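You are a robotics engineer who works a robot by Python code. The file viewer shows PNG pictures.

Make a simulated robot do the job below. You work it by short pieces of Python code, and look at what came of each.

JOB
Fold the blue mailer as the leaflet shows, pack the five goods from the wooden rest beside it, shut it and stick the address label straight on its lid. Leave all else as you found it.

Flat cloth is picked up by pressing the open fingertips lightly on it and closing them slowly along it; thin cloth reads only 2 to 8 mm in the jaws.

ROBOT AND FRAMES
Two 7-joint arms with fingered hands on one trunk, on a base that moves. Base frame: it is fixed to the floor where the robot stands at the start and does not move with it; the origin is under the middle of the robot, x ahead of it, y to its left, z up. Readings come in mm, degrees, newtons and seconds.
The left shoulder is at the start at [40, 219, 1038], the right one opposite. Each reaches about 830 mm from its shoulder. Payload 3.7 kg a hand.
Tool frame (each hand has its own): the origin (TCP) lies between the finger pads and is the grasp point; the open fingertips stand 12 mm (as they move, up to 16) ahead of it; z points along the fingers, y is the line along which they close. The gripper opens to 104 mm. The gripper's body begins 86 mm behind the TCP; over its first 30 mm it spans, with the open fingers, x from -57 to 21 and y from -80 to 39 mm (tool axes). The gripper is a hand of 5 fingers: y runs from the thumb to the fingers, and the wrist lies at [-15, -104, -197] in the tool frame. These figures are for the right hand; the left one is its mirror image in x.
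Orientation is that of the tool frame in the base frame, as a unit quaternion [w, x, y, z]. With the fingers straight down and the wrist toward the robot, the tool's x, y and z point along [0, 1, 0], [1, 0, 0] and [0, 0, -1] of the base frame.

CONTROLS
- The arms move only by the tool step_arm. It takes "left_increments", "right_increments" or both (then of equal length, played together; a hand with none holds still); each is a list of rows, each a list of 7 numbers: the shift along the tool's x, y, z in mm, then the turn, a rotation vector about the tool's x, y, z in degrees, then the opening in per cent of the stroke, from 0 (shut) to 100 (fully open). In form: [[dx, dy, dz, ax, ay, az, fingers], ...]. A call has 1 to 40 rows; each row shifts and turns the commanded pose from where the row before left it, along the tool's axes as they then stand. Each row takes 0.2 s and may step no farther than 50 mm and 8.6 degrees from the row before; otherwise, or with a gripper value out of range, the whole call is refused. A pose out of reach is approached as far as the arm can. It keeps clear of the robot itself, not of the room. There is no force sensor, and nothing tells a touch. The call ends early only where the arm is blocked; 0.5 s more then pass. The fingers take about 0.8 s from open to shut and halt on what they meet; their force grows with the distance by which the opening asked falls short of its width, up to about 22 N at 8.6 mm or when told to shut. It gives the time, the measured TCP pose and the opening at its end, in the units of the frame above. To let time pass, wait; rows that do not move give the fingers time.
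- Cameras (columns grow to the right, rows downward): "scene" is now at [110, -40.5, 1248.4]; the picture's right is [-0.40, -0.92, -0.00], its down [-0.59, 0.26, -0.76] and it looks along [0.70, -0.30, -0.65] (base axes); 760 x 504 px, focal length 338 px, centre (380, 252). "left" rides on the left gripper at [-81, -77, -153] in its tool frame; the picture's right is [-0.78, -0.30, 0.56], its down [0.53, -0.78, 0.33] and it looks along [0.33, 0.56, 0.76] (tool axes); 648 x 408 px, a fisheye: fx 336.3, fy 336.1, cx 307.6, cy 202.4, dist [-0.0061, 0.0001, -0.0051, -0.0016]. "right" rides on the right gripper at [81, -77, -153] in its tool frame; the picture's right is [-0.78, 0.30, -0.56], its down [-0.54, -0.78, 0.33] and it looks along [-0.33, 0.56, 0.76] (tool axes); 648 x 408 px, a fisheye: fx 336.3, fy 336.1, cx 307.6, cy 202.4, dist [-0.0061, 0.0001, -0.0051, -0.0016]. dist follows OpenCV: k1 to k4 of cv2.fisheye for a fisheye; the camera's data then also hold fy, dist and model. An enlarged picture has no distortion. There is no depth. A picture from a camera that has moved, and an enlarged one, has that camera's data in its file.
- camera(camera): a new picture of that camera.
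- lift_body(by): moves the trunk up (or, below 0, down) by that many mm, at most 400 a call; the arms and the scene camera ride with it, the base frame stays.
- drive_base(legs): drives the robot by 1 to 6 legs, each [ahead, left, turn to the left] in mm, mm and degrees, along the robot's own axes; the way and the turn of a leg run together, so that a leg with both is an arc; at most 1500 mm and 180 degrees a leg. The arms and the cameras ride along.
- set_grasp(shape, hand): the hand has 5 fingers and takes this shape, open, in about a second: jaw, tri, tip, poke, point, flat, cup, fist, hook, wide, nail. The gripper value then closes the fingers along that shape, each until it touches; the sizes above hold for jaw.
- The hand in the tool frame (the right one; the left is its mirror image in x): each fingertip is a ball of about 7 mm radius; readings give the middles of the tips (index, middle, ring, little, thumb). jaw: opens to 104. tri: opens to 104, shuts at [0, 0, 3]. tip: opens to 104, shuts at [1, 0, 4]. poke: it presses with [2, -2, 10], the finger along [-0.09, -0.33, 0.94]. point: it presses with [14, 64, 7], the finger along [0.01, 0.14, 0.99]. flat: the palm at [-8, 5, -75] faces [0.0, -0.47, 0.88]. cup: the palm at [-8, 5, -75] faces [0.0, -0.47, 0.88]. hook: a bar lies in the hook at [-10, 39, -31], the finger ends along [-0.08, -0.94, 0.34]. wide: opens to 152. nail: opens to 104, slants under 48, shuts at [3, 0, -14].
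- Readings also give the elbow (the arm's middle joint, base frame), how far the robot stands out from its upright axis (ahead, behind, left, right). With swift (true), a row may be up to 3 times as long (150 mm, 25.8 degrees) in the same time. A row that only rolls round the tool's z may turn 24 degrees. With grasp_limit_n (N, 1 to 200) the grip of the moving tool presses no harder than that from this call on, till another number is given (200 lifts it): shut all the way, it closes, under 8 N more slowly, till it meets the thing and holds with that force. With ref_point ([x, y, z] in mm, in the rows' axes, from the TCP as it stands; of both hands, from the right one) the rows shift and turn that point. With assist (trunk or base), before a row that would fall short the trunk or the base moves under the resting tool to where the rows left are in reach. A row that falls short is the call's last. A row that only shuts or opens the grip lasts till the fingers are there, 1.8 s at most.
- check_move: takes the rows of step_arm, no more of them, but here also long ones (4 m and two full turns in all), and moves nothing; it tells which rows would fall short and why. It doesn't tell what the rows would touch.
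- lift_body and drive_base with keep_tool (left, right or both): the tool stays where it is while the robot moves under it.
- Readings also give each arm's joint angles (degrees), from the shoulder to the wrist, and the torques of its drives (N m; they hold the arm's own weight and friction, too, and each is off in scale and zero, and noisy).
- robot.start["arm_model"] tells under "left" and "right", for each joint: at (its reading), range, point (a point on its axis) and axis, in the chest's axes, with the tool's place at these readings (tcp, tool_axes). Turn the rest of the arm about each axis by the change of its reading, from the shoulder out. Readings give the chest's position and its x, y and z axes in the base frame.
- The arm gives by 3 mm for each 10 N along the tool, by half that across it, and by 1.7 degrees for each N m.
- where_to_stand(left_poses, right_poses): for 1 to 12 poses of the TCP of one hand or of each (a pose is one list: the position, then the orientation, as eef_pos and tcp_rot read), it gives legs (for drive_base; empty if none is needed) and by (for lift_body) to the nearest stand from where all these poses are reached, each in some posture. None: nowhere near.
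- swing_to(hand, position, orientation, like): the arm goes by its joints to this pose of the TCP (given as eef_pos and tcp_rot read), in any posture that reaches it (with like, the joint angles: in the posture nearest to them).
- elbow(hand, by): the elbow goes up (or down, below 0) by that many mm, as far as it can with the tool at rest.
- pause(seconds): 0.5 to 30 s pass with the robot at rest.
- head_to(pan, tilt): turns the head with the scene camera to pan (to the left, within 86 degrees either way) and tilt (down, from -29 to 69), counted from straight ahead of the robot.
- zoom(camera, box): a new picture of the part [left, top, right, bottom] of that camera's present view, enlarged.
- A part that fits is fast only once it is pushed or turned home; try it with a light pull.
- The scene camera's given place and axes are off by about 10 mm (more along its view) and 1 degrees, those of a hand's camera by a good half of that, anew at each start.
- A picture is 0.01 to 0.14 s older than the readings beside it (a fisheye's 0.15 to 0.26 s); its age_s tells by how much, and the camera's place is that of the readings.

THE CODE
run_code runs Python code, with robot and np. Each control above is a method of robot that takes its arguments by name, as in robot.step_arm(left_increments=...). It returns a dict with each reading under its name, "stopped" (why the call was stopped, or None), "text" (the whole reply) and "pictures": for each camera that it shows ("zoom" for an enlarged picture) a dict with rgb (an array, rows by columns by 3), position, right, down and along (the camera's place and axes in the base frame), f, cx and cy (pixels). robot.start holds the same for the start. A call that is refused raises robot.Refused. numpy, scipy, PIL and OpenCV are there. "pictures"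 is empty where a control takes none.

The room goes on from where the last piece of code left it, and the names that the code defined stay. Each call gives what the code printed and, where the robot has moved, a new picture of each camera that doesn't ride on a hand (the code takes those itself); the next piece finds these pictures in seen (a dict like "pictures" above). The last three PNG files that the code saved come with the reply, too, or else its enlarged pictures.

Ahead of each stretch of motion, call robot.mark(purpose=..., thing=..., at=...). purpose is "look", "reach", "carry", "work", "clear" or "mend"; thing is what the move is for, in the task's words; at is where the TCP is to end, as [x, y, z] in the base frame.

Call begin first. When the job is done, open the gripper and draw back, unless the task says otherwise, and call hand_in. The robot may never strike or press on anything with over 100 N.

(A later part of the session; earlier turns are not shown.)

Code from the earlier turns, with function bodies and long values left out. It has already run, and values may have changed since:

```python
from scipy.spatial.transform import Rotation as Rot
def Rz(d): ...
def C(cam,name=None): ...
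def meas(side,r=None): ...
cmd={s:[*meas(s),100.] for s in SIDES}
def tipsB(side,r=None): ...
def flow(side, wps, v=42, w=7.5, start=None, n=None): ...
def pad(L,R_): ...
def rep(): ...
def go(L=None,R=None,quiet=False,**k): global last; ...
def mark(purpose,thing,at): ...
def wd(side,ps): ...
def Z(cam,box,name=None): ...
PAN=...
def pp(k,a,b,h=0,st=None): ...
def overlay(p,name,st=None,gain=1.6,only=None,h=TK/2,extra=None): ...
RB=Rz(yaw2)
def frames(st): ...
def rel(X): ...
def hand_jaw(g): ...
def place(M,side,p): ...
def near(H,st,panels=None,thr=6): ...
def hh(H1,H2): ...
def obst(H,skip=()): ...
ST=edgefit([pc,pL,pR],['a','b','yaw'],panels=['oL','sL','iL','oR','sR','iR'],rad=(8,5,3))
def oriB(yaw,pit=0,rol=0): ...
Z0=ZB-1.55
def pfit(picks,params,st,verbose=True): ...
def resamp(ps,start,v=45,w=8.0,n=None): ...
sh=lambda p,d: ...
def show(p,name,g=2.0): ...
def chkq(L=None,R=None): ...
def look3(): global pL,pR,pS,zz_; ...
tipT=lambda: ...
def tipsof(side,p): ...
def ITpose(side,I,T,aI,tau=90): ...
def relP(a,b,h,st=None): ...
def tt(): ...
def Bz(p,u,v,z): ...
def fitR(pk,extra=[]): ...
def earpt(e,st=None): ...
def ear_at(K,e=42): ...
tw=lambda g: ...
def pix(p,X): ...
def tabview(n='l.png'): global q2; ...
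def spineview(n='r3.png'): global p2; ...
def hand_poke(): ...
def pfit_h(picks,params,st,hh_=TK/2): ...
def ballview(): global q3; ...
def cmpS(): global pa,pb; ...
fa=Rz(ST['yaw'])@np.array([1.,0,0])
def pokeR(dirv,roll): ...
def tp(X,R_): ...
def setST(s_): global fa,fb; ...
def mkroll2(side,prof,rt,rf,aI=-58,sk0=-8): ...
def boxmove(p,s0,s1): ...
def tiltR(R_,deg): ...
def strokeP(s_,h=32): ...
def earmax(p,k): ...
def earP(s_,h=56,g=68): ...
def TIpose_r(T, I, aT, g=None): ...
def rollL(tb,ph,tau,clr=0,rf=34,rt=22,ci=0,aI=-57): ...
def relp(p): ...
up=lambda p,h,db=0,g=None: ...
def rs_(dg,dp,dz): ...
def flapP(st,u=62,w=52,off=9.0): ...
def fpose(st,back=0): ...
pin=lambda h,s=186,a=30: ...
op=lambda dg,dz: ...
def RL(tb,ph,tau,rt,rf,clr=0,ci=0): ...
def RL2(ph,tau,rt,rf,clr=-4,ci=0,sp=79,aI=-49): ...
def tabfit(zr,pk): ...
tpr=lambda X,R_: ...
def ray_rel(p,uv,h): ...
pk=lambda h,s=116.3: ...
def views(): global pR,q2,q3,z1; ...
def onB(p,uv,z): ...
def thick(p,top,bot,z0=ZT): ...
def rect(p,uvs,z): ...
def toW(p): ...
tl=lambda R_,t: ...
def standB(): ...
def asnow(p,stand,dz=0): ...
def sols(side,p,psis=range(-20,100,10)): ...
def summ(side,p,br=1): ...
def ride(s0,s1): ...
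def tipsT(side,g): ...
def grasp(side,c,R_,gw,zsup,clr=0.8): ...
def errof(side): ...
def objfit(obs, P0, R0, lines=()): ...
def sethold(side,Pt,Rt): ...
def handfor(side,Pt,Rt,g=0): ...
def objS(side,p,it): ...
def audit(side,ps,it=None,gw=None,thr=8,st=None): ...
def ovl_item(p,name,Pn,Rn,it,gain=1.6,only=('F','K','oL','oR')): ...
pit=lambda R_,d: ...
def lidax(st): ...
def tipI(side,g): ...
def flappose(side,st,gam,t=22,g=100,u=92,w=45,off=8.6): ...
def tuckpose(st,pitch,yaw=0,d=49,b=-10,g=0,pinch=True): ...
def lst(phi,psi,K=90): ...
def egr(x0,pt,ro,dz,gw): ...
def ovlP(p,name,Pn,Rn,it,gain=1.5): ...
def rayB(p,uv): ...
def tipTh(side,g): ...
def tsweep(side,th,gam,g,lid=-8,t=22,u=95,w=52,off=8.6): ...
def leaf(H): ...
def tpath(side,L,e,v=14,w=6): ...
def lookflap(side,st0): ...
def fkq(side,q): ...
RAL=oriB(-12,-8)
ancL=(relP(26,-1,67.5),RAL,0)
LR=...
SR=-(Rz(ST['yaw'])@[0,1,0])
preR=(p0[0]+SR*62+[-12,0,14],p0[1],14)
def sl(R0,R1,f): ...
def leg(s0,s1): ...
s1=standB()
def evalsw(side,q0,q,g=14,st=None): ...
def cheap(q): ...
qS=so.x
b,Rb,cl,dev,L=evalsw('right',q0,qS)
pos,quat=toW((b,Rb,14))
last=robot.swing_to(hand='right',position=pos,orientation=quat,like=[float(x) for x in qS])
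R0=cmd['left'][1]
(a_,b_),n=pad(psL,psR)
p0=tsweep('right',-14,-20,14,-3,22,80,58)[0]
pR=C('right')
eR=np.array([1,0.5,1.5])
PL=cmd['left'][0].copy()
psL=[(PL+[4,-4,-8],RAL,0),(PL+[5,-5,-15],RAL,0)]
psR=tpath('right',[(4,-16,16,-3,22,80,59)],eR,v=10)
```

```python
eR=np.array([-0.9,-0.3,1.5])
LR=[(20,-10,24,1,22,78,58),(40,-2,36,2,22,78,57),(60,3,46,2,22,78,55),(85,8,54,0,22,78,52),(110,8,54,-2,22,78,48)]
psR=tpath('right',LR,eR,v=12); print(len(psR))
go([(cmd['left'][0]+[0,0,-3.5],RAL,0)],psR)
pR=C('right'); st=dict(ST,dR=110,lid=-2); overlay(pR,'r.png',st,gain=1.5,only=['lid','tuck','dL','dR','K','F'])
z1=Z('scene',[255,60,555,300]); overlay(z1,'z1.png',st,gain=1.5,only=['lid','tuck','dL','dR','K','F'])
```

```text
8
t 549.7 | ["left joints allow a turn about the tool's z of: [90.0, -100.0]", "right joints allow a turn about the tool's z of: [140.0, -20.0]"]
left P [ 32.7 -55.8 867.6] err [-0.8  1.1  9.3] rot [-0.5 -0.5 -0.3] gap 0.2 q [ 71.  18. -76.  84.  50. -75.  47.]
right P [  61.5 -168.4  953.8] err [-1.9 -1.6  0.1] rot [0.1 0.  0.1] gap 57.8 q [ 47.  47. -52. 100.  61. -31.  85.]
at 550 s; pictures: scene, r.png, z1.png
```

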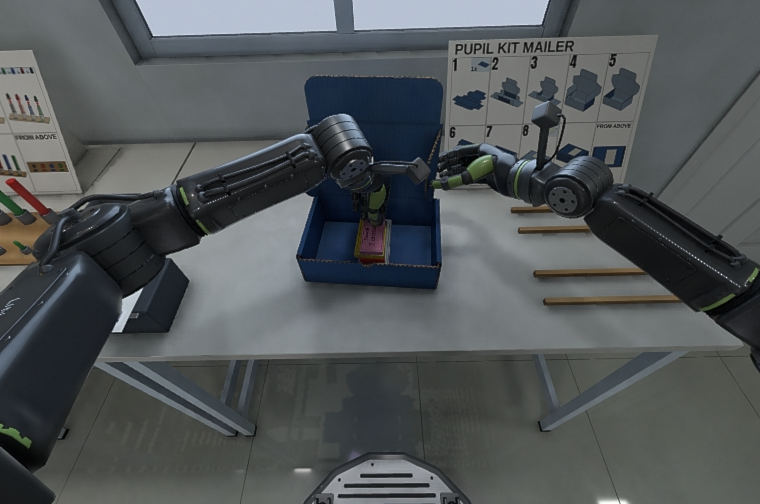

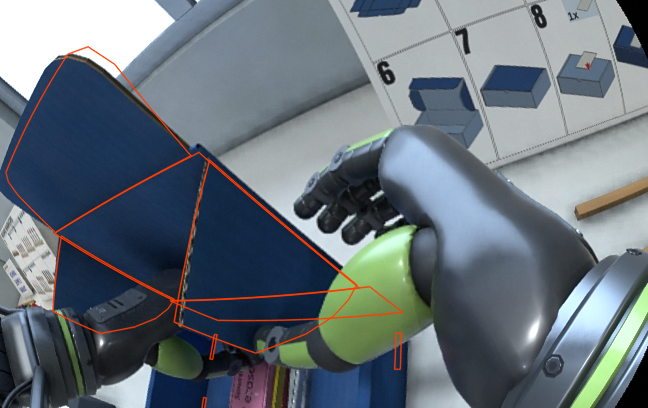

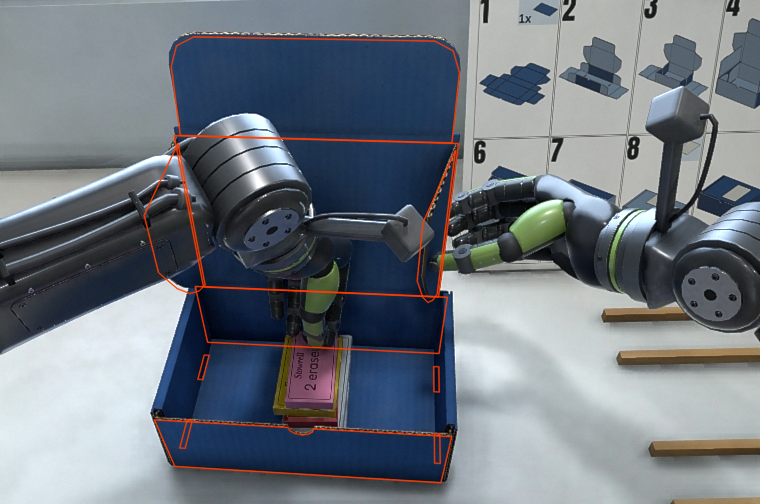

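```python
eR=np.array([-1.7,-1.2,0.3])
psR=tpath('right',[(130,5,42,-4,22,78,46),(146,2,28,-5,22,78,46),(159,0,17,-6,22,78,46)],eR,v=8)
go(None,psR,grasp_limit_n=12)
pR=C('right'); st=dict(ST,dR=156,lid=-6); overlay(pR,'r.png',st,gain=1.5,only=['lid','tuck','dL','dR','K','F'])
```

```text
t 551.4 | ["right joints allow a turn about the tool's z of: [120.0, -10.0]"]
left P [ 32.8 -55.9 867.6] err [-0.7  1.   9.3] rot [-0.5 -0.5 -0.3] gap 0.2 q [ 71.  18. -76.  84.  50. -75.  47.]
right P [  77.3 -132.4  957.8] err [-1.3 -1.7 -0.1] rot [-0.  -0.1  0.2] gap 26.1 q [ 53.  41. -56.  90.  80. -31.  65.]
at 551 s; pictures: scene, r.png
```

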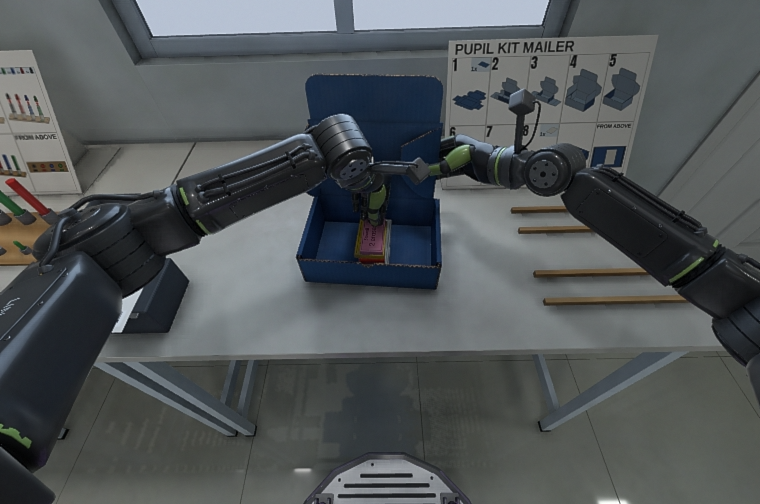

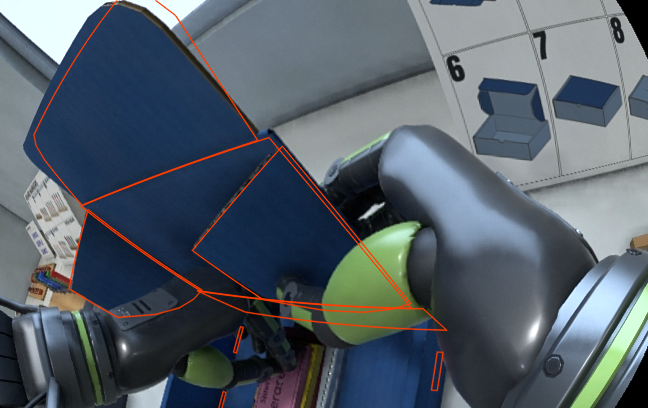

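```python
ST.update(dR=77,tuck=-3,lid=-3)
def tkp(lid,psi,d,pitch,g,b=-45,yaw=0,K=None):
    st=dict(ST,lid=lid,tuck=psi)
    if K is not None: st['K']=K
    R_=oriB(yaw,pitch,0)
    return (pp('tuck',310.5+d,b,-8.6,st)-R_@np.array([-2.5,7.5+0.515*g,3.9]),R_,g),st
pLm=(*meas('left'),0); HL=place(hand_jaw(0),'left',pLm)
print('cam',rel(HL['cam'][:,:3].mean(0))-[0,0,Z0],HL['cam'][:,3])
for lid,psi,pt in [(-3,-15,10),(0,15,10),(2,45,12),(2,70,14),(2,90,15)]:
    p,st=tkp(lid,psi,56,pt,22); H=place(hand_jaw(22),'right',p)
    print(psi,p[0].round(0),[x[:4] for x in near(H,st,thr=8)[:4]],hh(H,HL),[x[:3] for x in near(HL,st,thr=30,panels=['tuck'])],wd('right',[p]),summ('right',p,-1))
```

```text
cam [-52.6 -43.3 254.3] [30. 30. 12. 12. 12. 12. 12. 12. 12.]
-15 [  94. -101. 1084.] [(-7.6, 'tuck', 'little', [382, -85]), (-1.4, 'tuck', 'ring', [370, -70]), (-0.6, 'tuck', 'index', [367, -36]), (-0.5, 'tuck', 'middle', [367, -54])] (66, 'thumb', 'wrist') [] [486.] psi 10..90 e.g. 80 [94, 16, -75, 82, 48, -89, 66]
15 [  55.  -98. 1090.] [(-0.4, 'tuck', 'index', [367, -36]), (-0.4, 'tuck', 'middle', [367, -54]), (0.9, 'tuck', 'ring', [370, -70]), (2.3, 'tuck', 'little', [382, -85])] (42, 'thumb', 'wrist') [] [454.] psi 10..90 e.g. 90 [101, 19, -83, 92, 55, -89, 75]
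45 [  21.  -94. 1078.] [(-0.4, 'tuck', 'middle', [367, -54]), (-0.2, 'tuck', 'index', [367, -36]), (2.6, 'tuck', 'ring', [369, -70])] (20, 'thumb', 'wrist') [(14.1, 'tuck', 'wrist')] [416.] psi 60..90 e.g. 90 [100, 21, -83, 102, 52, -94, 82]
70 [   5.  -93. 1058.] [(-0.4, 'tuck', 'middle', [367, -54]), (-0.1, 'tuck', 'index', [367, -37]), (3.4, 'tuck', 'ring', [368, -70])] (7, 'thumb', 'cam') [(-8.7, 'tuck', 'wrist'), (28.7, 'tuck', 'cam')] [393.] psi 60..90 e.g. 90 [97, 22, -84, 108, 48, -95, 86]
90 [  -1.  -92. 1039.] [(-0.4, 'tuck', 'middle', [367, -54]), (-0.1, 'tuck', 'index', [367, -37]), (3.6, 'tuck', 'ring', [366, -70])] (-8, 'thumb', 'cam') [(-19.1, 'tuck', 'wrist'), (11.5, 'tuck', 'palm'), (25.3, 'tuck', 'cam')] [382.] psi 10..90 e.g. 90 [95, 22, -85, 110, 45, -96, 89]
at 551 s; pictures: none, as the robot has not moved
```

```python
RS=oriB(-8,74); supL=(relP(64,28,158),RS,0)
HS=place(hand_jaw(0),'left',supL); print([x[:4] for x in near(HS,ST,thr=25)[:6]],summ('left',supL,-1),obst(HS))
GT=42
FT=[(-3,-10,57,8),(0,15,57,12),(1,45,56,17),(1,72,55,22),(1,95,54,26)]
for lid,psi,d,pt in FT:
    p,st=tkp(lid,psi,d,pt,GT,b=-30); H=place(hand_jaw(GT),'right',p)
    print(psi,p[0].round(0),[x[:4] for x in near(H,st,thr=8)[:4]],hh(H,HS),[x[:3] for x in near(HS,st,thr=30,panels=['tuck'])],wd('right',[p]),summ('right',p,-1))
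rel_=[tsweep('right',*x)[0] for x in [(146,2,44,-5,22,78,44),(115,5,56,-5,22,78,44),(85,6,58,-5,22,78,44)]]
rel_=[(p[0]-eR,p[1],p[2]) for p in rel_]
ps1=resamp(rel_,cmd['right'],v=18,w=6)
pT0=tkp(-3,-3,58,8,GT,b=-30)[0]; pT0=(pT0[0]+fa*16,pT0[1],GT)
Rr0=rel_[-1][1]
wps=[(relP(70,-172,172),sl(Rr0,pT0[1],0.12),56),(relP(78,-170,240),sl(Rr0,pT0[1],0.5),50),(relP(84,-125,290),sl(Rr0,pT0[1],0.82),GT),pT0]
ps2=flow('right',wps,start=ps1[-1]); psR=ps1+ps2
PL=cmd['left'][0]
psL=[tuple(cmd['left'])]*len(ps1)+flow('left',[(relP(24,0,92),sl(RAL,RS,0.1),0),(relP(42,14,132),sl(RAL,RS,0.55),0),(supL[0]-[-2,1.5,2.5],RS,0)])
(a_,b_),n=pad(psL,psR)
for p,q in zip(a_[2:],b_[2:]):
    H=place(hand_jaw(p[2]),'left',p); H2=place(hand_jaw(q[2]),'right',q); print(p[0].round(0),[x[:3] for x in near(H,ST,thr=20)[:1]],'|',q[0].round(0),[x[:3] for x in near(H2,ST,thr=20)[:2]],hh(H,H2))
print(chkq(psL,psR))
```

```text
[(4.2, 'lid', 'middle', [243, 38]), (5.4, 'lid', 'ring', [245, 55]), (6.9, 'lid', 'index', [243, 21]), (9.9, 'lid', 'thumb', [228, 28]), (13.2, 'F', 'wrist', [-157, 68]), (14.7, 'lid', 'little', [248, 71])] psi -20..90 e.g. 30 [21, 16, -41, 98, -84, -29, 100] (64, 'table', 'wrist')
-10 [  82.  -85. 1087.] [(-5.1, 'tuck', 'little', [382, -70]), (-0.9, 'tuck', 'ring', [371, -55]), (-0.6, 'tuck', 'index', [368, -22]), (-0.5, 'tuck', 'middle', [368, -38])] (80, 'thumb', 'index') [] [487.] psi 10..90 e.g. 80 [95, 14, -74, 82, 50, -91, 67]
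15 [  46.  -82. 1089.] [(-0.4, 'tuck', 'index', [368, -22]), (-0.4, 'tuck', 'middle', [368, -38]), (0.7, 'tuck', 'ring', [371, -55]), (1.8, 'tuck', 'little', [382, -70])] (76, 'thumb', 'index') [] [446.] psi 10..90 e.g. 90 [101, 18, -83, 94, 52, -91, 78]
45 [  16.  -79. 1074.] [(-0.4, 'tuck', 'middle', [367, -38]), (-0.3, 'tuck', 'index', [367, -21]), (2.3, 'tuck', 'ring', [369, -55])] (61, 'thumb', 'index') [] [404.] psi 10..90 e.g. 90 [98, 19, -83, 105, 45, -96, 86]
72 [   1.  -77. 1051.] [(-0.4, 'tuck', 'middle', [366, -38]), (-0.1, 'tuck', 'index', [366, -21]), (3.2, 'tuck', 'ring', [367, -55])] (48, 'thumb', 'palm') [] [375.] psi 10..90 e.g. 20 [47, -9, -35, 112, -19, -109, 31]
95 [  -3.  -77. 1027.] [(-0.4, 'tuck', 'middle', [365, -38]), (-0.1, 'tuck', 'index', [365, -22]), (3.6, 'tuck', 'ring', [365, -55])] (40, 'thumb', 'palm') [(8.6, 'tuck', 'middle'), (9.9, 'tuck', 'index'), (10.1, 'tuck', 'ring'), (12.8, 'tuck', 'palm'), (14.1, 'tuck', 'little')] [362.] psi 10..90 e.g. 20 [41, -7, -39, 115, -23, -104, 33]
[ 33. -57. 858.] [(-2.2, 'lid', 'ring')] | [  74. -172.  956.] [(-8.5, 'dR', 'thumb')] (72, 'palm', 'thumb')
[ 33. -57. 858.] [(-2.2, 'lid', 'ring')] | [  74. -187.  956.] [(-7.3, 'dR', 'thumb')] (86, 'palm', 'thumb')
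[ 28. -53. 892.] [(10.4, 'lid', 'ring')] | [  58. -225.  970.] [] (129, 'palm', 'thumb')
[ 29. -49. 906.] [(15.8, 'lid', 'ring')] | [  57. -228.  986.] [] (138, 'palm', 'thumb')
[ 32. -47. 915.] [(19.3, 'lid', 'ring')] | [  59. -228. 1004.] [] (143, 'palm', 'thumb')
[ 37. -44. 923.] [] | [  62. -227. 1022.] [] (149, 'index', 'thumb')
[ 42. -42. 928.] [(19.6, 'lid', 'ring')] | [  65. -227. 1040.] [] (156, 'index', 'thumb')
[ 47. -40. 934.] [(18.8, 'lid', 'ring')] | [  67. -222. 1058.] [] (160, 'index', 'thumb')
[ 52. -38. 940.] [(17.6, 'lid', 'ring')] | [  70. -209. 1078.] [] (159, 'index', 'thumb')
[ 57. -36. 945.] [(14.4, 'lid', 'middle')] | [  74. -191. 1091.] [] (153, 'index', 'thumb')
[ 62. -34. 950.] [(10.5, 'lid', 'middle')] | [  78. -168. 1092.] [(10.8, 'tuck', 'index'), (16.8, 'tuck', 'middle')] (138, 'index', 'thumb')
[ 67. -32. 954.] [(6.3, 'lid', 'middle')] | [  84. -131. 1092.] [(12.9, 'tuck', 'index'), (13.0, 'tuck', 'middle')] (113, 'index', 'thumb')
[ 73. -30. 958.] [(2.0, 'lid', 'middle')] | [  91.  -86. 1090.] [(12.2, 'tuck', 'little'), (15.4, 'tuck', 'index')] (85, 'index', 'thumb')
check 15 : every row is in reach
at 552 s; pictures: scene
```

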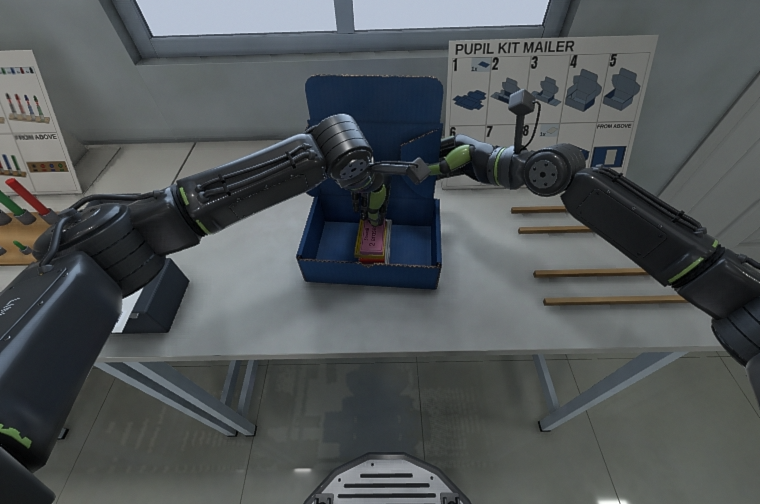

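```python
stF=dict(ST,lid=1,tuck=95)
for yw in (-8,-25):
  for pt,h in [(74,158),(68,152),(62,146),(56,138)]:
    R_=oriB(yw,pt); T=tipsT('left',0)@R_.T; a0=77.5-7-2-max((Rz(-ST['yaw'])@T.T)[0])
    p=(relP(a0,30,h),R_,0); H=place(hand_jaw(0),'left',p)
    print(yw,pt,h,round(a0),[x[:3] for x in near(H,stF,thr=40,panels=['F','oL','sL','dL'])[:1]],[x[:3] for x in near(H,stF,thr=40,panels=['tuck'])[:1]],[x[:4] for x in near(H,stF,thr=40,panels=['lid'])[:1]],[(x[0],x[1][4:].tolist()) for x in sols('left',p,(20,50,80)) if x[1][5]<0])
```

```text
-8 74 158 61 [(14.9, 'F', 'wrist')] [(9.4, 'tuck', 'middle')] [(1.1, 'lid', 'middle', [243, 40])] [(20, [-89, -21, 99]), (50, [-75, -45, 105]), (80, [-62, -67, 115])]
-8 68 152 61 [(27.7, 'F', 'wrist')] [(7.7, 'tuck', 'middle')] [(1.1, 'lid', 'middle', [237, 40])] [(20, [-63, -22, 75]), (50, [-63, -44, 95]), (80, [-54, -65, 110])]
-8 62 146 60 [(32.3, 'dL', 'little')] [(5.2, 'tuck', 'middle')] [(1.2, 'lid', 'middle', [230, 40])] [(20, [-43, -26, 56]), (50, [-50, -45, 85]), (80, [-45, -63, 105])]
-8 56 138 60 [(32.2, 'dL', 'little')] [(6.0, 'tuck', 'palm')] [(1.3, 'lid', 'middle', [221, 40])] [(20, [-30, -32, 43]), (50, [-38, -47, 76]), (80, [-36, -62, 100])]
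-25 74 158 54 [(7.8, 'F', 'wrist')] [(9.0, 'tuck', 'middle')] [(1.2, 'lid', 'ring', [245, 54])] [(20, [153, -7, -134]), (50, [-98, -22, 135]), (80, [-80, -45, 136])]
-25 68 152 54 [(14.3, 'dL', 'palm')] [(7.1, 'tuck', 'middle')] [(1.3, 'lid', 'ring', [239, 54])] [(20, [65, -6, -45]), (50, [-75, -18, 113]), (80, [-70, -41, 128])]
-25 62 146 53 [(14.5, 'dL', 'palm')] [(5.1, 'tuck', 'middle')] [(1.3, 'lid', 'ring', [233, 53])] [(20, [36, -14, -16]), (50, [-46, -17, 86]), (80, [-58, -37, 119])]
-25 56 138 52 [(15.2, 'dL', 'palm')] [(5.9, 'tuck', 'palm')] [(1.4, 'lid', 'ring', [224, 53])] [(20, [29, -23, -8]), (50, [-21, -21, 63]), (80, [-44, -35, 108])]
at 552 s; pictures: none, as the robot has not moved
```

```python
RS=oriB(-8,68); supL=(relP(61,28,150),RS,0)
psL=[tuple(cmd['left'])]*len(ps1)+flow('left',[(relP(24,0,92),sl(RAL,RS,0.1),0),(relP(40,14,128),sl(RAL,RS,0.55),0),(supL[0]-[-1,1.5,2.5],RS,0)],n=len(ps2))
print(len(psL),len(psR),chkq(psL,psR))
mark('reach','tuck flap of the mailer',pT0[0])
go(psL,psR)
pR=C('right'); overlay(pR,'r.png',ST,gain=1.5,only=['lid','tuck','dL','dR','K','F'])
pL=C('left'); overlay(pL,'l.png',ST,gain=1.5,only=['lid','tuck','dL','dR','K','F'])
z1=Z('scene',[255,40,555,300]); overlay(z1,'z1.png',ST,gain=1.5,only=['lid','tuck','dL','dR','K','F'])
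print(np.array([rel(x) for x in tipsB('left')]).round(1)-[0,0,Z0]);print(np.array([rel(x) for x in tipsB('right')]).round(1)-[0,0,Z0])
```

```text
15 15 check 15 : every row is in reach
t 556.1 | ["left joints allow a turn about the tool's z of: [130.0, -120.0]", "right joints allow a turn about the tool's z of: [70.0, -110.0]"]
left P [ 63.6 -26.6 952.2] err [-5.1  2.9  2.4] rot [-0.4 -0.1 -0. ] gap 0.2 q [ 46.  32. -76. 103. -58. -57. 104.]
right P [  91.6  -83.4 1090. ] err [0.7 2.6 0.2] rot [-0.2 -0.   0.1] gap 43.1 q [ 96.  13. -75.  79.  50. -91.  66.]
[[ 60.6  20.9 151.1]
 [ 62.   39.6 151.5]
 [ 61.9  55.1 152.5]
 [ 53.7  72.6 160.2]
 [ 57.8  30.2 146.5]]
[[119.9 -19.3 287.2]
 [119.9 -36.4 288. ]
 [120.4 -52.  290.3]
 [119.9 -67.7 303.5]
 [ 62.4 -24.7 280.8]]
at 556 s; pictures: scene, r.png, l.png, z1.png
```

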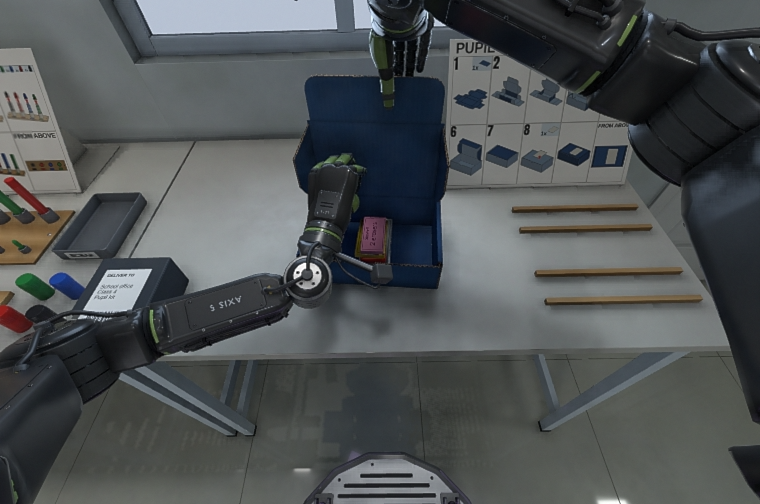

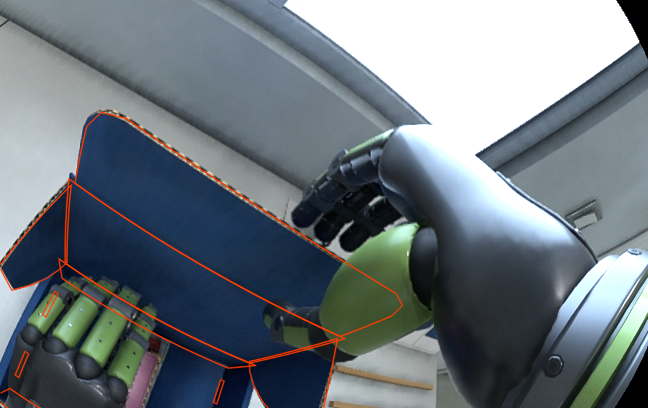

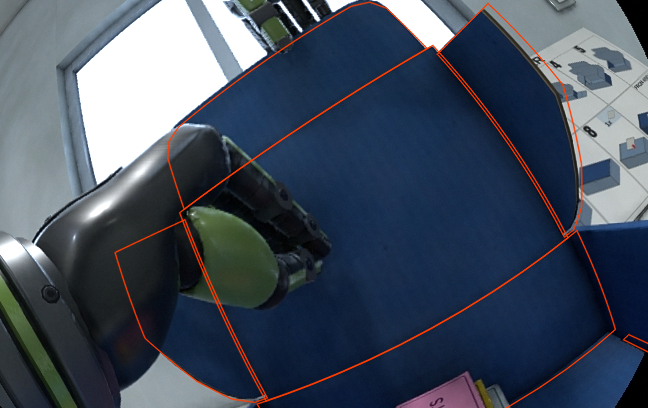

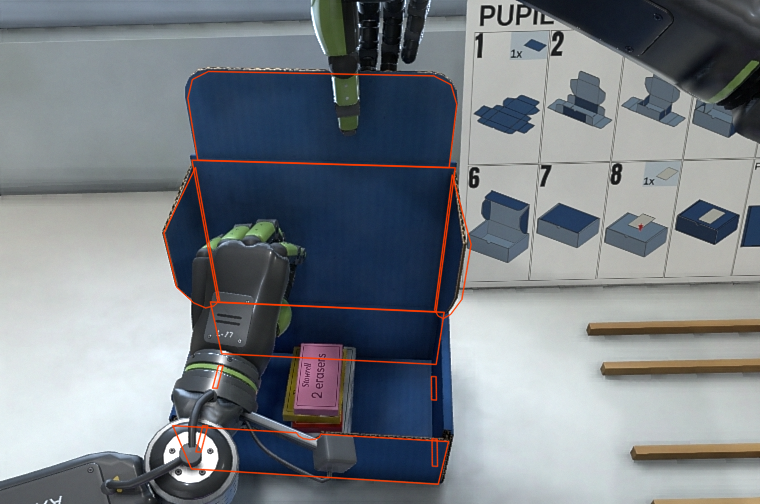

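```python
ST.update(dR=80)
eR=np.array([0,2.5,0.5])
def kpath(L,v=13,w=6,b=-30,g=None):
    ps=[tkp(*x,g or GT,b=b)[0] for x in L]; ps=[(p[0]-eR,p[1],p[2]) for p in ps]
    return resamp(ps,cmd['right'],v=v,w=w)
mark('work','tuck flap of the mailer (left hand props the lid)',tkp(1,95,54,26,GT,b=-30)[0][0])
psR=kpath([(-3,-3,57,8),(1,5,57,10),(2,22,57,13),(2,40,56,16),(2,56,56,19)]); print(len(psR))
go([(cmd['left'][0]+fa*6.5,RS,0)],psR)
def looklid(st,hands=('left','right'),box=[255,60,555,320]):
    o={}
    for s in hands:
        o[s]=C(s); overlay(o[s],s[0]+'.png',st,gain=1.5,only=['lid','tuck','dL','dR','K','F'])
    o['scene']=Z('scene',box); overlay(o['scene'],'z1.png',st,gain=1.5,only=['lid','tuck','dL','dR','K','F'])
    return o
O=looklid(dict(ST,lid=2,tuck=56))
```

```text
8
t 558.2 | ["left joints allow a turn about the tool's z of: [130.0, -120.0]", "right joints allow a turn about the tool's z of: [100.0, -230.0]"]
left P [ 69.8 -26.9 952.5] err [-5.4  3.2  2.7] rot [-0.4 -0.1 -0. ] gap 0.2 q [ 46.  31. -76. 102. -58. -56. 104.]
right P [   4.3  -78.4 1065.9] err [-0.5  1.7  1.5] rot [-0.1 -0.1 -0. ] gap 45.1 q [  94.   19.  -80.  110.   40. -101.   86.]
at 558 s; pictures: scene, l.png, r.png, z1.png
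```

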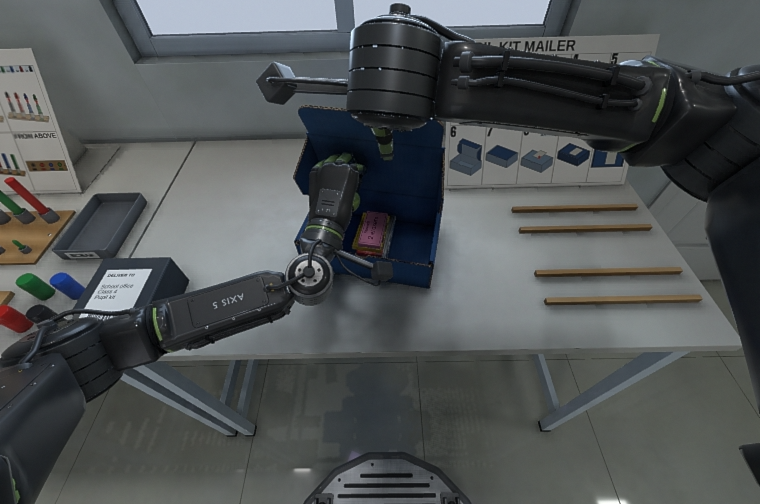

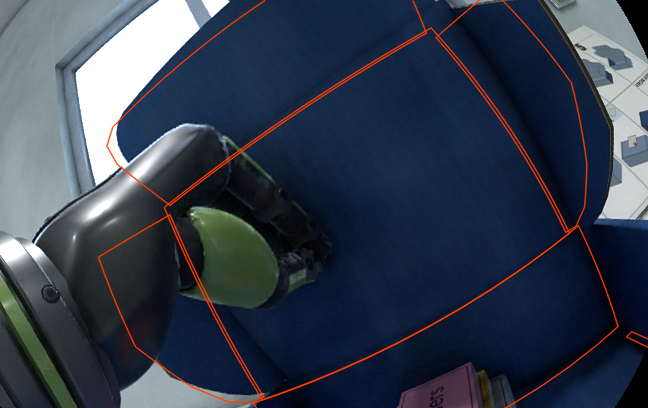

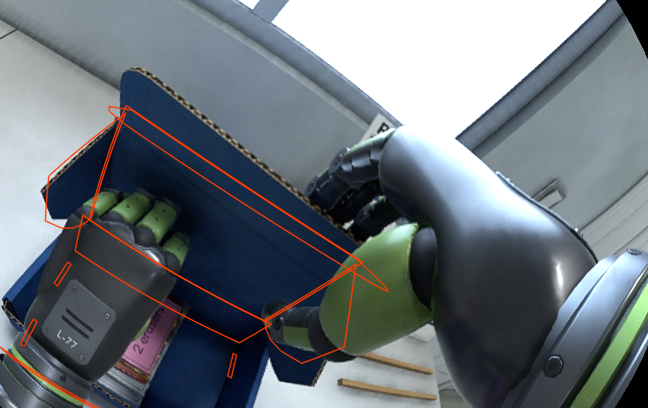

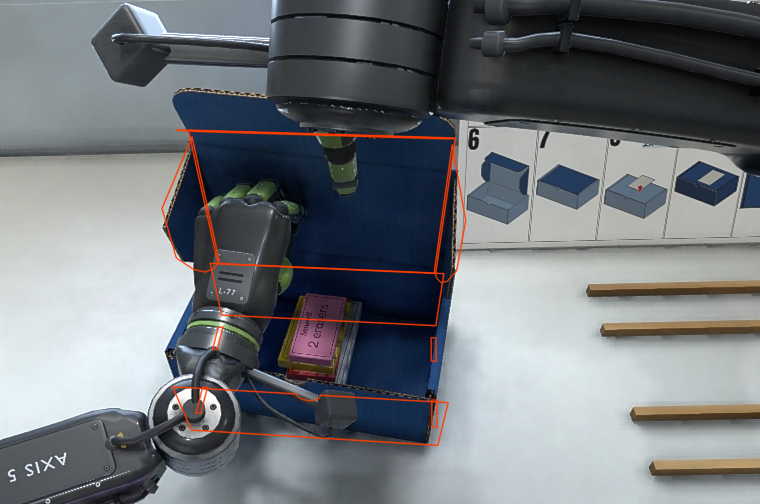

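```python
z1=O['scene']; pR=O['right']; pL=O['left']
show(z1,'z1.png',1.8); show(pR,'r.png',2.0); show(pL,'l.png',2.2)
picks=[(z1,'base',-79.2,-123.2,430,444),(z1,'F',-156.3,-116,434,401),(z1,'F',-156.3,116,170,355),(z1,'tuck',375.6,100.7,177,93),(z1,'dL',280.5,180.1,163,204),(z1,'dL',225,180.1,167,243),
 (pR,'tuck',375.6,100.7,124,74),(pR,'dL',280.5,180.1,42,191),(pR,'dR',280.5,-180.1,314,386),(pR,'dR',225,-180.1,276,381),(pL,'dR',225,-180.1,612,125)]
print(PAN['F'][3])
st=pfit(picks,['a','b','yaw','lid','tuck','dL','dR'],dict(ST,lid=10,tuck=20,yaw=-13,a=12))
```

```text
[(-79.16999999999999, 119.922), (-157.325, 120.428), (np.float64(-157.325), np.float64(10.626)), (np.float64(-152.24999999999997), np.float64(9.202385940613446)), (np.float64(-148.53484215158792), np.float64(5.313000000000001)), (np.float64(-147.17499999999998), np.float64(6.506548443869888e-16)), (np.float64(-148.53484215158792), np.float64(-5.312999999999997)), (np.float64(-152.24999999999997), np.float64(-9.202385940613443)), (np.float64(-157.325), np.float64(-10.626)), (-157.325, -120.428), (-79.16999999999999, -119.922)]
Traceback (most recent call last):
  File "code439", line 7, in <module>
    st=pfit(picks,['a','b','yaw','lid','tuck','dL','dR'],dict(ST,lid=10,tuck=20,yaw=-13,a=12))
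  File "code142", line 7, in pfit
    x0=np.array([st[k] for k in params],float); so=least_squares(res,x0,loss='soft_l1',f_scale=2)
                                                   ~~~~~~~~~~~~~^^^^^^^^^^^^^^^^^^^^^^^^^^^^^^^^^
  File "code142", line 5, in res
    X=pp(k,a,b,0,s); uv=np.ravel(proj(p,W(*X)))[:2]; o+=list((uv-[u,v])/p['f']*np.linalg.norm(W(*X)-np.array(p['position'])))
                                        ~^^^^
  File "code16", line 16, in W
    return v@RB.T+O
           ~~~~~~^~
TypeError: unsupported operand type(s) for +: 'float' and 'dict'
at 558 s; pictures: z1.png, r.png, l.png
```

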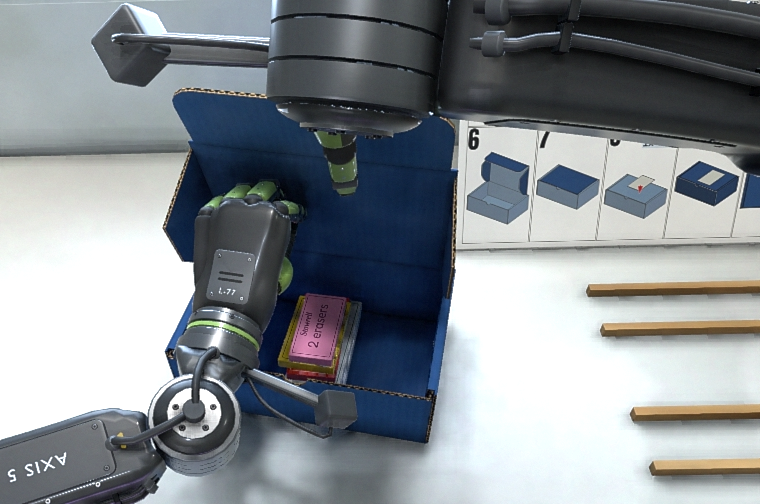

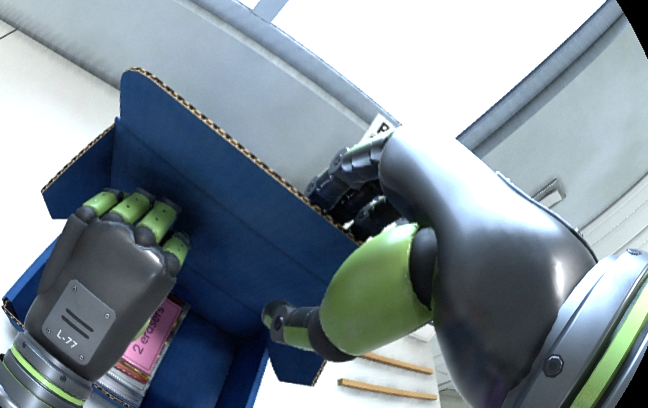

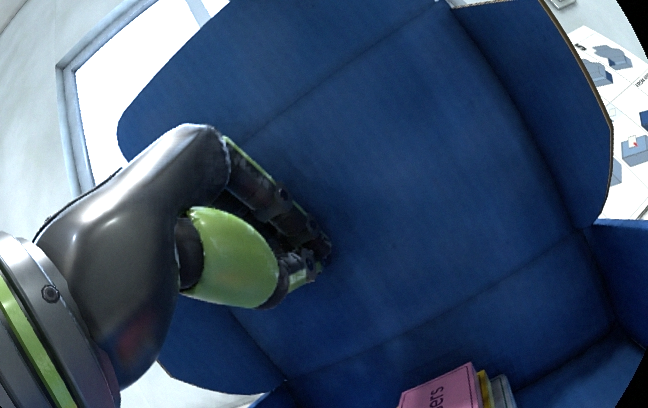

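```python
PICS=O; O=np.array(pos)-RB@b; print(O,standB(),s1)
picks=[(z1,'base',-79.2,-123.2,430,444),(z1,'F',-157.3,-120,434,397),(z1,'F',-157.3,120,168,352),(z1,'tuck',375.6,100.7,177,93),(z1,'lid',310.5,111.8,190,142),(z1,'dL',280.5,180.1,163,228),(z1,'dL',225,180.1,181,261),
 (pR,'tuck',375.6,100.7,124,74),(pR,'dL',280.5,180.1,42,191),(pR,'dL',225,180.1,52,218),(pR,'dR',280.5,-180.1,314,386),(pR,'dR',225,-180.1,276,381),(pL,'dR',225,-180.1,612,125),(pL,'K',156.3,-113,586,230),(pL,'K',156.3,113,286,381)]
st=pfit(picks,['a','b','yaw','lid','tuck','dL','dR'],dict(ST,lid=10,tuck=20,yaw=-13,a=12))
overlay(z1,'z1.png',st,gain=1.6); overlay(pR,'r.png',st,gain=1.8,only=['lid','tuck','dL','dR','K','F']); overlay(pL,'l.png',st,gain=1.8,only=['lid','tuck','dL','dR','K','F'])
print(near(place(hand_jaw(43),'right',(*meas('right'),43)),st,thr=10)); print(near(place(hand_jaw(0),'left',(*meas('left'),0)),st,thr=15))
```

```text
[ 624.9 -424.1    0. ] [-521.8  -63.5   -0.7] [-521.7  -63.6   -0.7]
{'a': 21.5, 'b': -49.7, 'yaw': -13.0, 'lid': 18.3, 'tuck': 7.2, 'dL': 76.2, 'dR': 83.4} [-3. -0. -3.  3.  0.  6.  0.  3.  1.  3. -1.  1.  0.  1.  5. -0.  0. -0.  0. -0. -1. -1.  4. -1. -2. -1. -7. -3.  2. -2.]
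[(-1.9, 'tuck', 'index', [358, -22], 'out'), (0.1, 'tuck', 'middle', [357, -39], 'out'), (3.4, 'tuck', 'ring', [360, -55], 'out'), (6.1, 'tuck', 'little', [374, -71], 'out')]
[(-3.8, 'lid', 'middle', [241, 44], 'in'), (-3.4, 'lid', 'index', [241, 27], 'in'), (-1.6, 'lid', 'ring', [244, 61], 'in'), (6.8, 'lid', 'little', [252, 76], 'in'), (6.8, 'lid', 'thumb', [230, 33], 'in')]
at 558 s; pictures: z1.png, r.png, l.png
```

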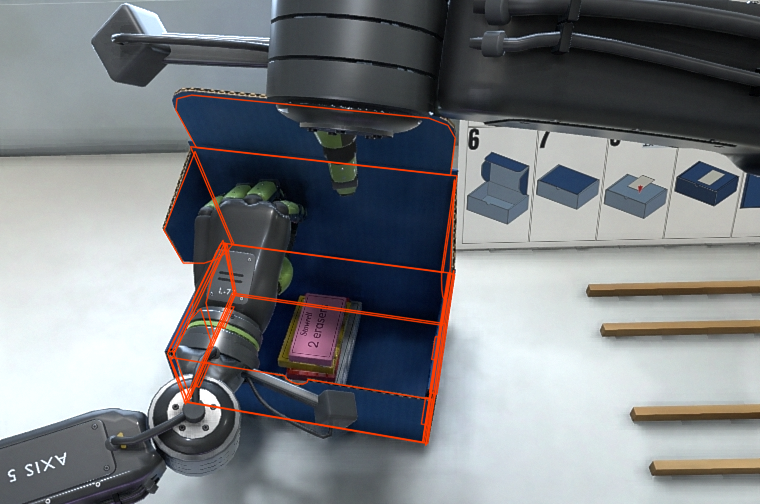

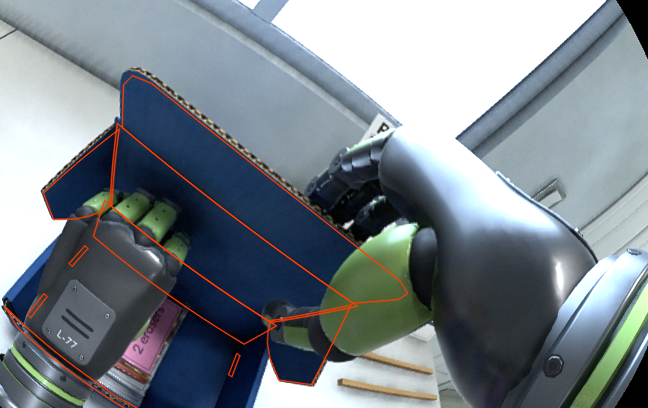

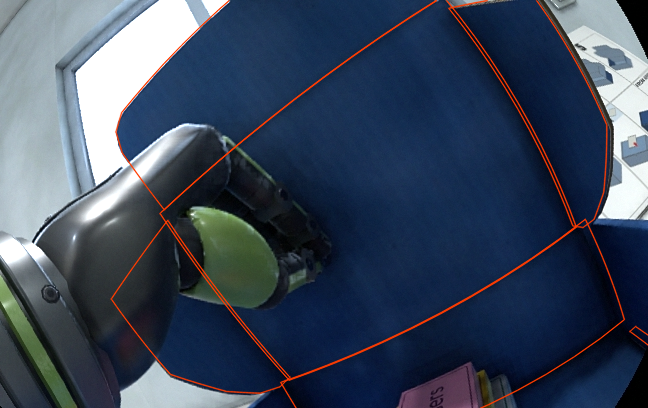

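```python
ST.update({k:float(st[k]) for k in ['a','b','yaw','lid','tuck','dL','dR']}); ST['K']=89.7
fa=Rz(ST['yaw'])@[1.,0,0]; fb=Rz(ST['yaw'])@[0,1.,0]
def bstop(yw,pt,ro,b0,h,gap=0.0):
    R_=oriB(yw,pt,ro); X=relP(80.8+7+gap,b0,h); return (X-R_@np.array([-6,7.5,4.0]),R_,0)
for yw,pt,ro in [(-90,30,0),(-105,30,0),(-105,45,0),(-90,30,-12),(-90,30,12),(-95,45,-15),(-95,45,15),(-100,55,15),(-100,55,-15)]:
    p=bstop(yw,pt,ro,0,58); H=place(hand_jaw(0),'left',p)
    r=[]
    for lid in (0,20,50):
        r.append([x[:3] for x in near(H,dict(ST,lid=lid),thr=40) if not(x[1]=='K' and x[2]=='index')][:1])
    print(yw,pt,ro,r,obst(H),wd('left',[p]),summ('left',p,-1),round(np.degrees(Rot.from_matrix(p[1].T@cmd['left'][1]).magnitude())))
```

```text
-90 30 0 [[(-8.7, 'lid', 'palm')], [(-2.2, 'lid', 'index')], [(-2.2, 'lid', 'index')]] (45, 'table', 'thumb') [673.] none 96
-105 30 0 [[(-4.0, 'lid', 'index')], [(-3.0, 'lid', 'index')], [(-3.0, 'lid', 'index')]] (45, 'table', 'thumb') [720.] none 109
-105 45 0 [[(-1.9, 'lid', 'index')], [(-1.6, 'lid', 'index')], [(-1.6, 'lid', 'index')]] (42, 'table', 'thumb') [744.] none 106
-90 30 -12 [[(2.0, 'lid', 'index')], [(2.1, 'lid', 'index')], [(2.1, 'lid', 'index')]] (44, 'table', 'thumb') [698.] none 100
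-90 30 12 [[(-21.3, 'lid', 'palm')], [(-6.5, 'lid', 'index')], [(-6.5, 'lid', 'index')]] (46, 'table', 'thumb') [649.] none 92
-95 45 -15 [[(3.0, 'lid', 'index')], [(3.0, 'lid', 'index')], [(3.0, 'lid', 'index')]] (40, 'table', 'thumb') [727.] none 100
-95 45 15 [[(-17.3, 'lid', 'palm')], [(-7.5, 'lid', 'index')], [(-7.4, 'lid', 'index')]] (44, 'table', 'thumb') [694.] none 94
-100 55 15 [[(-12.7, 'lid', 'palm')], [(-6.7, 'lid', 'index')], [(-6.7, 'lid', 'index')]] (28, 'table', 'cam') [735.] none 99
-100 55 -15 [[(3.3, 'K', 'thumb')], [(3.3, 'K', 'thumb')], [(3.3, 'K', 'thumb')]] (27, 'table', 'wrist') [750.] none 102
at 558 s; pictures: none, as the robot has not moved
```

```python
def pinp(lid,psi,pitch,d=48,b=-28,comp=0,g=0):
    st=dict(ST,lid=lid,tuck=psi); R_=oriB(0,pitch,0); X=pp('tuck',310.5+d,b,0,st); Hn=pp('lid',156.3,b,0,st); u=(Hn-X)/np.linalg.norm(Hn-X)
    return (X+comp*u-R_@np.array([0,0,3.4]),R_,g),st
Pl,Rl=meas('left'); Rf_,tf_=frames(ST)['lid']; locL=Rf_.T@(Pl-tf_); print(locL)
def propp(lid):
    R_,t_=frames(dict(ST,lid=lid))['lid']; return (R_@locL+t_,cmd['left'][1],0)
for lid,psi,pt,comp in [(18.3,7,30,0),(10,14,30,0),(2,27,32,2),(-1,45,40,2),(-4,70,58,2),(-7,96,72,2),(10,75,72,0),(30,58,72,0)]:
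    p,s_=pinp(lid,psi,pt,comp=comp); H=place(hand_jaw(3),'right',p); q=propp(max(lid,2)); HL=place(hand_jaw(0),'left',q)
    print(lid,psi,p[0].round(0),q[0].round(0),[x[:4] for x in near(H,s_,thr=4) if x[1]!='tuck'][:2],hh(H,HL),[x[:3] for x in near(HL,s_,thr=20) if x[1]!='lid'][:2],wd('right',[p]),summ('right',p,-1))
```

```text
[237.5  33.1  13.2]
18.3 7 [  25.  -79. 1072.] [ 70. -27. 953.] [] (65, 'thumb', 'index') [] [394.] psi 10..90 e.g. 20 [48, -12, -37, 107, -31, -104, 33]
10 14 [  47.  -84. 1078.] [ 80. -29. 957.] [] (69, 'thumb', 'index') [] [410.] psi 10..90 e.g. 20 [51, -11, -35, 103, -28, -102, 34]
2 27 [  64.  -88. 1077.] [ 91. -32. 960.] [] (67, 'thumb', 'index') [] [419.] psi 10..90 e.g. 30 [55, -4, -40, 101, -22, -101, 42]
-1 45 [  62.  -88. 1069.] [ 91. -32. 960.] [] (60, 'thumb', 'index') [] [406.] psi 10..90 e.g. 30 [49, -3, -44, 104, -30, -94, 44]
-4 70 [  59.  -87. 1053.] [ 91. -32. 960.] [] (42, 'thumb', 'palm') [] [401.] psi 0..90 e.g. 30 [39, 1, -50, 106, -50, -78, 54]
-7 96 [  62.  -88. 1033.] [ 91. -32. 960.] [] (-16, 'cam', 'wrist') [(15.7, 'tuck', 'ring'), (15.8, 'tuck', 'index')] [425.] psi -10..90 e.g. 30 [33, 4, -53, 99, -71, -68, 70]
10 75 [  18.  -78. 1037.] [ 80. -29. 957.] [] (-7, 'cam', 'wrist') [(13.2, 'tuck', 'middle'), (14.5, 'tuck', 'index')] [397.] psi -10..80 e.g. 30 [31, 4, -57, 107, -72, -74, 66]
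30 58 [ -32.  -66. 1016.] [ 56. -24. 943.] [] (-4, 'cam', 'wrist') [(4.6, 'tuck', 'middle'), (5.8, 'tuck', 'palm')] [380.] psi -10..70 e.g. 30 [27, 5, -65, 111, -77, -80, 66]
at 558 s; pictures: none, as the robot has not moved
```

```python
mark('mend','tuck flap of the mailer (pinch it, as the box slid under the push)',pinp(-1,45,40)[0][0])
eR=np.array([-0.3,1.9,1.3])
p,_=pinp(17,6,30); p=(p[0]-eR,p[1],0)
ps=resamp([p],cmd['right'],n=4); ps=[(q[0],q[1],g) for q,g in zip(ps,(28,14,0,0))]+[p]
go(None,ps,grasp_limit_n=20)
PICS=looklid(dict(ST,lid=17,tuck=6),hands=('right',))
```

```text
t 559.7 | ["right joints allow a turn about the tool's z of: [80.0, -240.0]"]
left P [ 69.9 -27.5 952.5] err [-5.3  2.6  2.7] rot [-0.4 -0.  -0.2] gap 0.2 q [ 46.  31. -76. 102. -58. -56. 104.]
right P [  29.6  -80.  1074. ] err [-0.5  2.3  1. ] rot [-0.   0.1  0.1] gap 19.5 q [  94.   15.  -85.  107.   28. -105.   92.]
at 560 s; pictures: scene, r.png, z1.png
```

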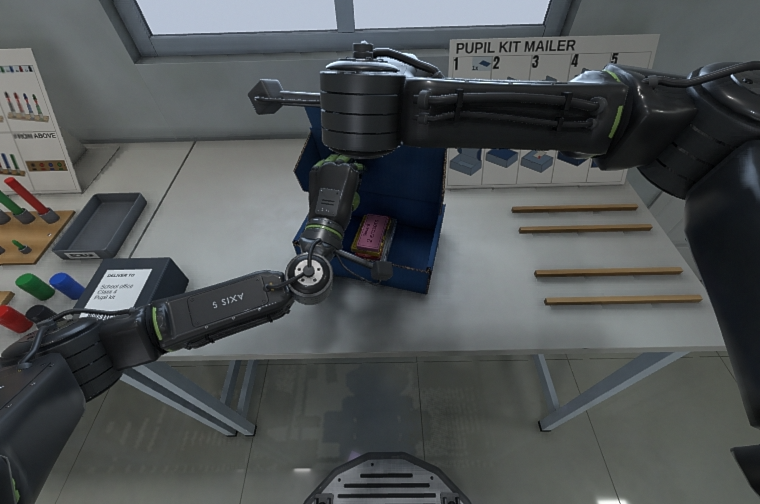

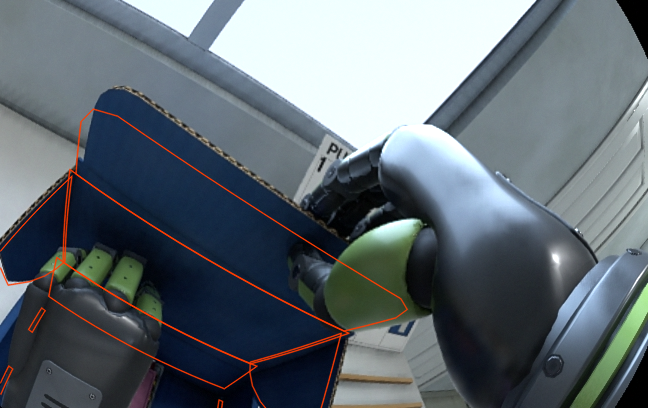

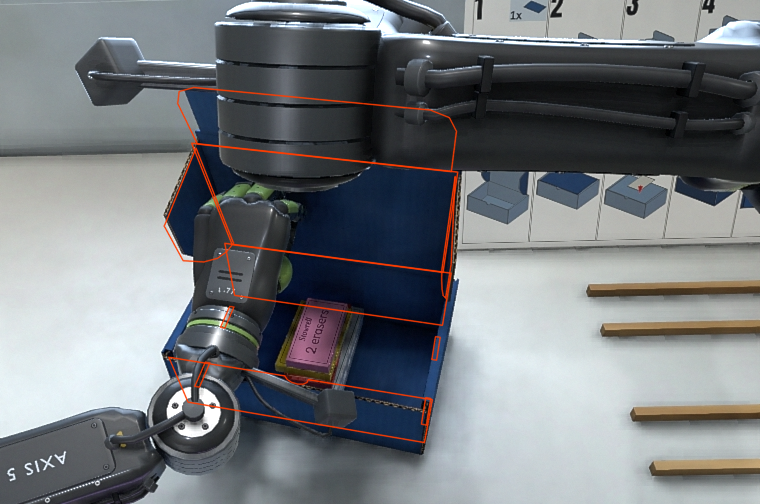

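```python
Pm,Rm=meas('right'); T=np.array(tipsB('right')); print(((T-Pm)@Rm).round(1))
pR=PICS['right']; z1=PICS['scene']; pL=C('left')
show(z1,'z1.png',1.8); show(pL,'l.png',2.2); zr=Z('right',[230,120,430,330]); show(zr,'zr.png',2.2)
```

```text
[[  6.5  15.4   1.6]
 [-10.7  14.7   1.7]
 [-27.6  17.6  -1.1]
 [-43.7  17.1 -11.7]
 [  1.9   2.   -3.8]]
at 560 s; pictures: z1.png, l.png, zr.png
```

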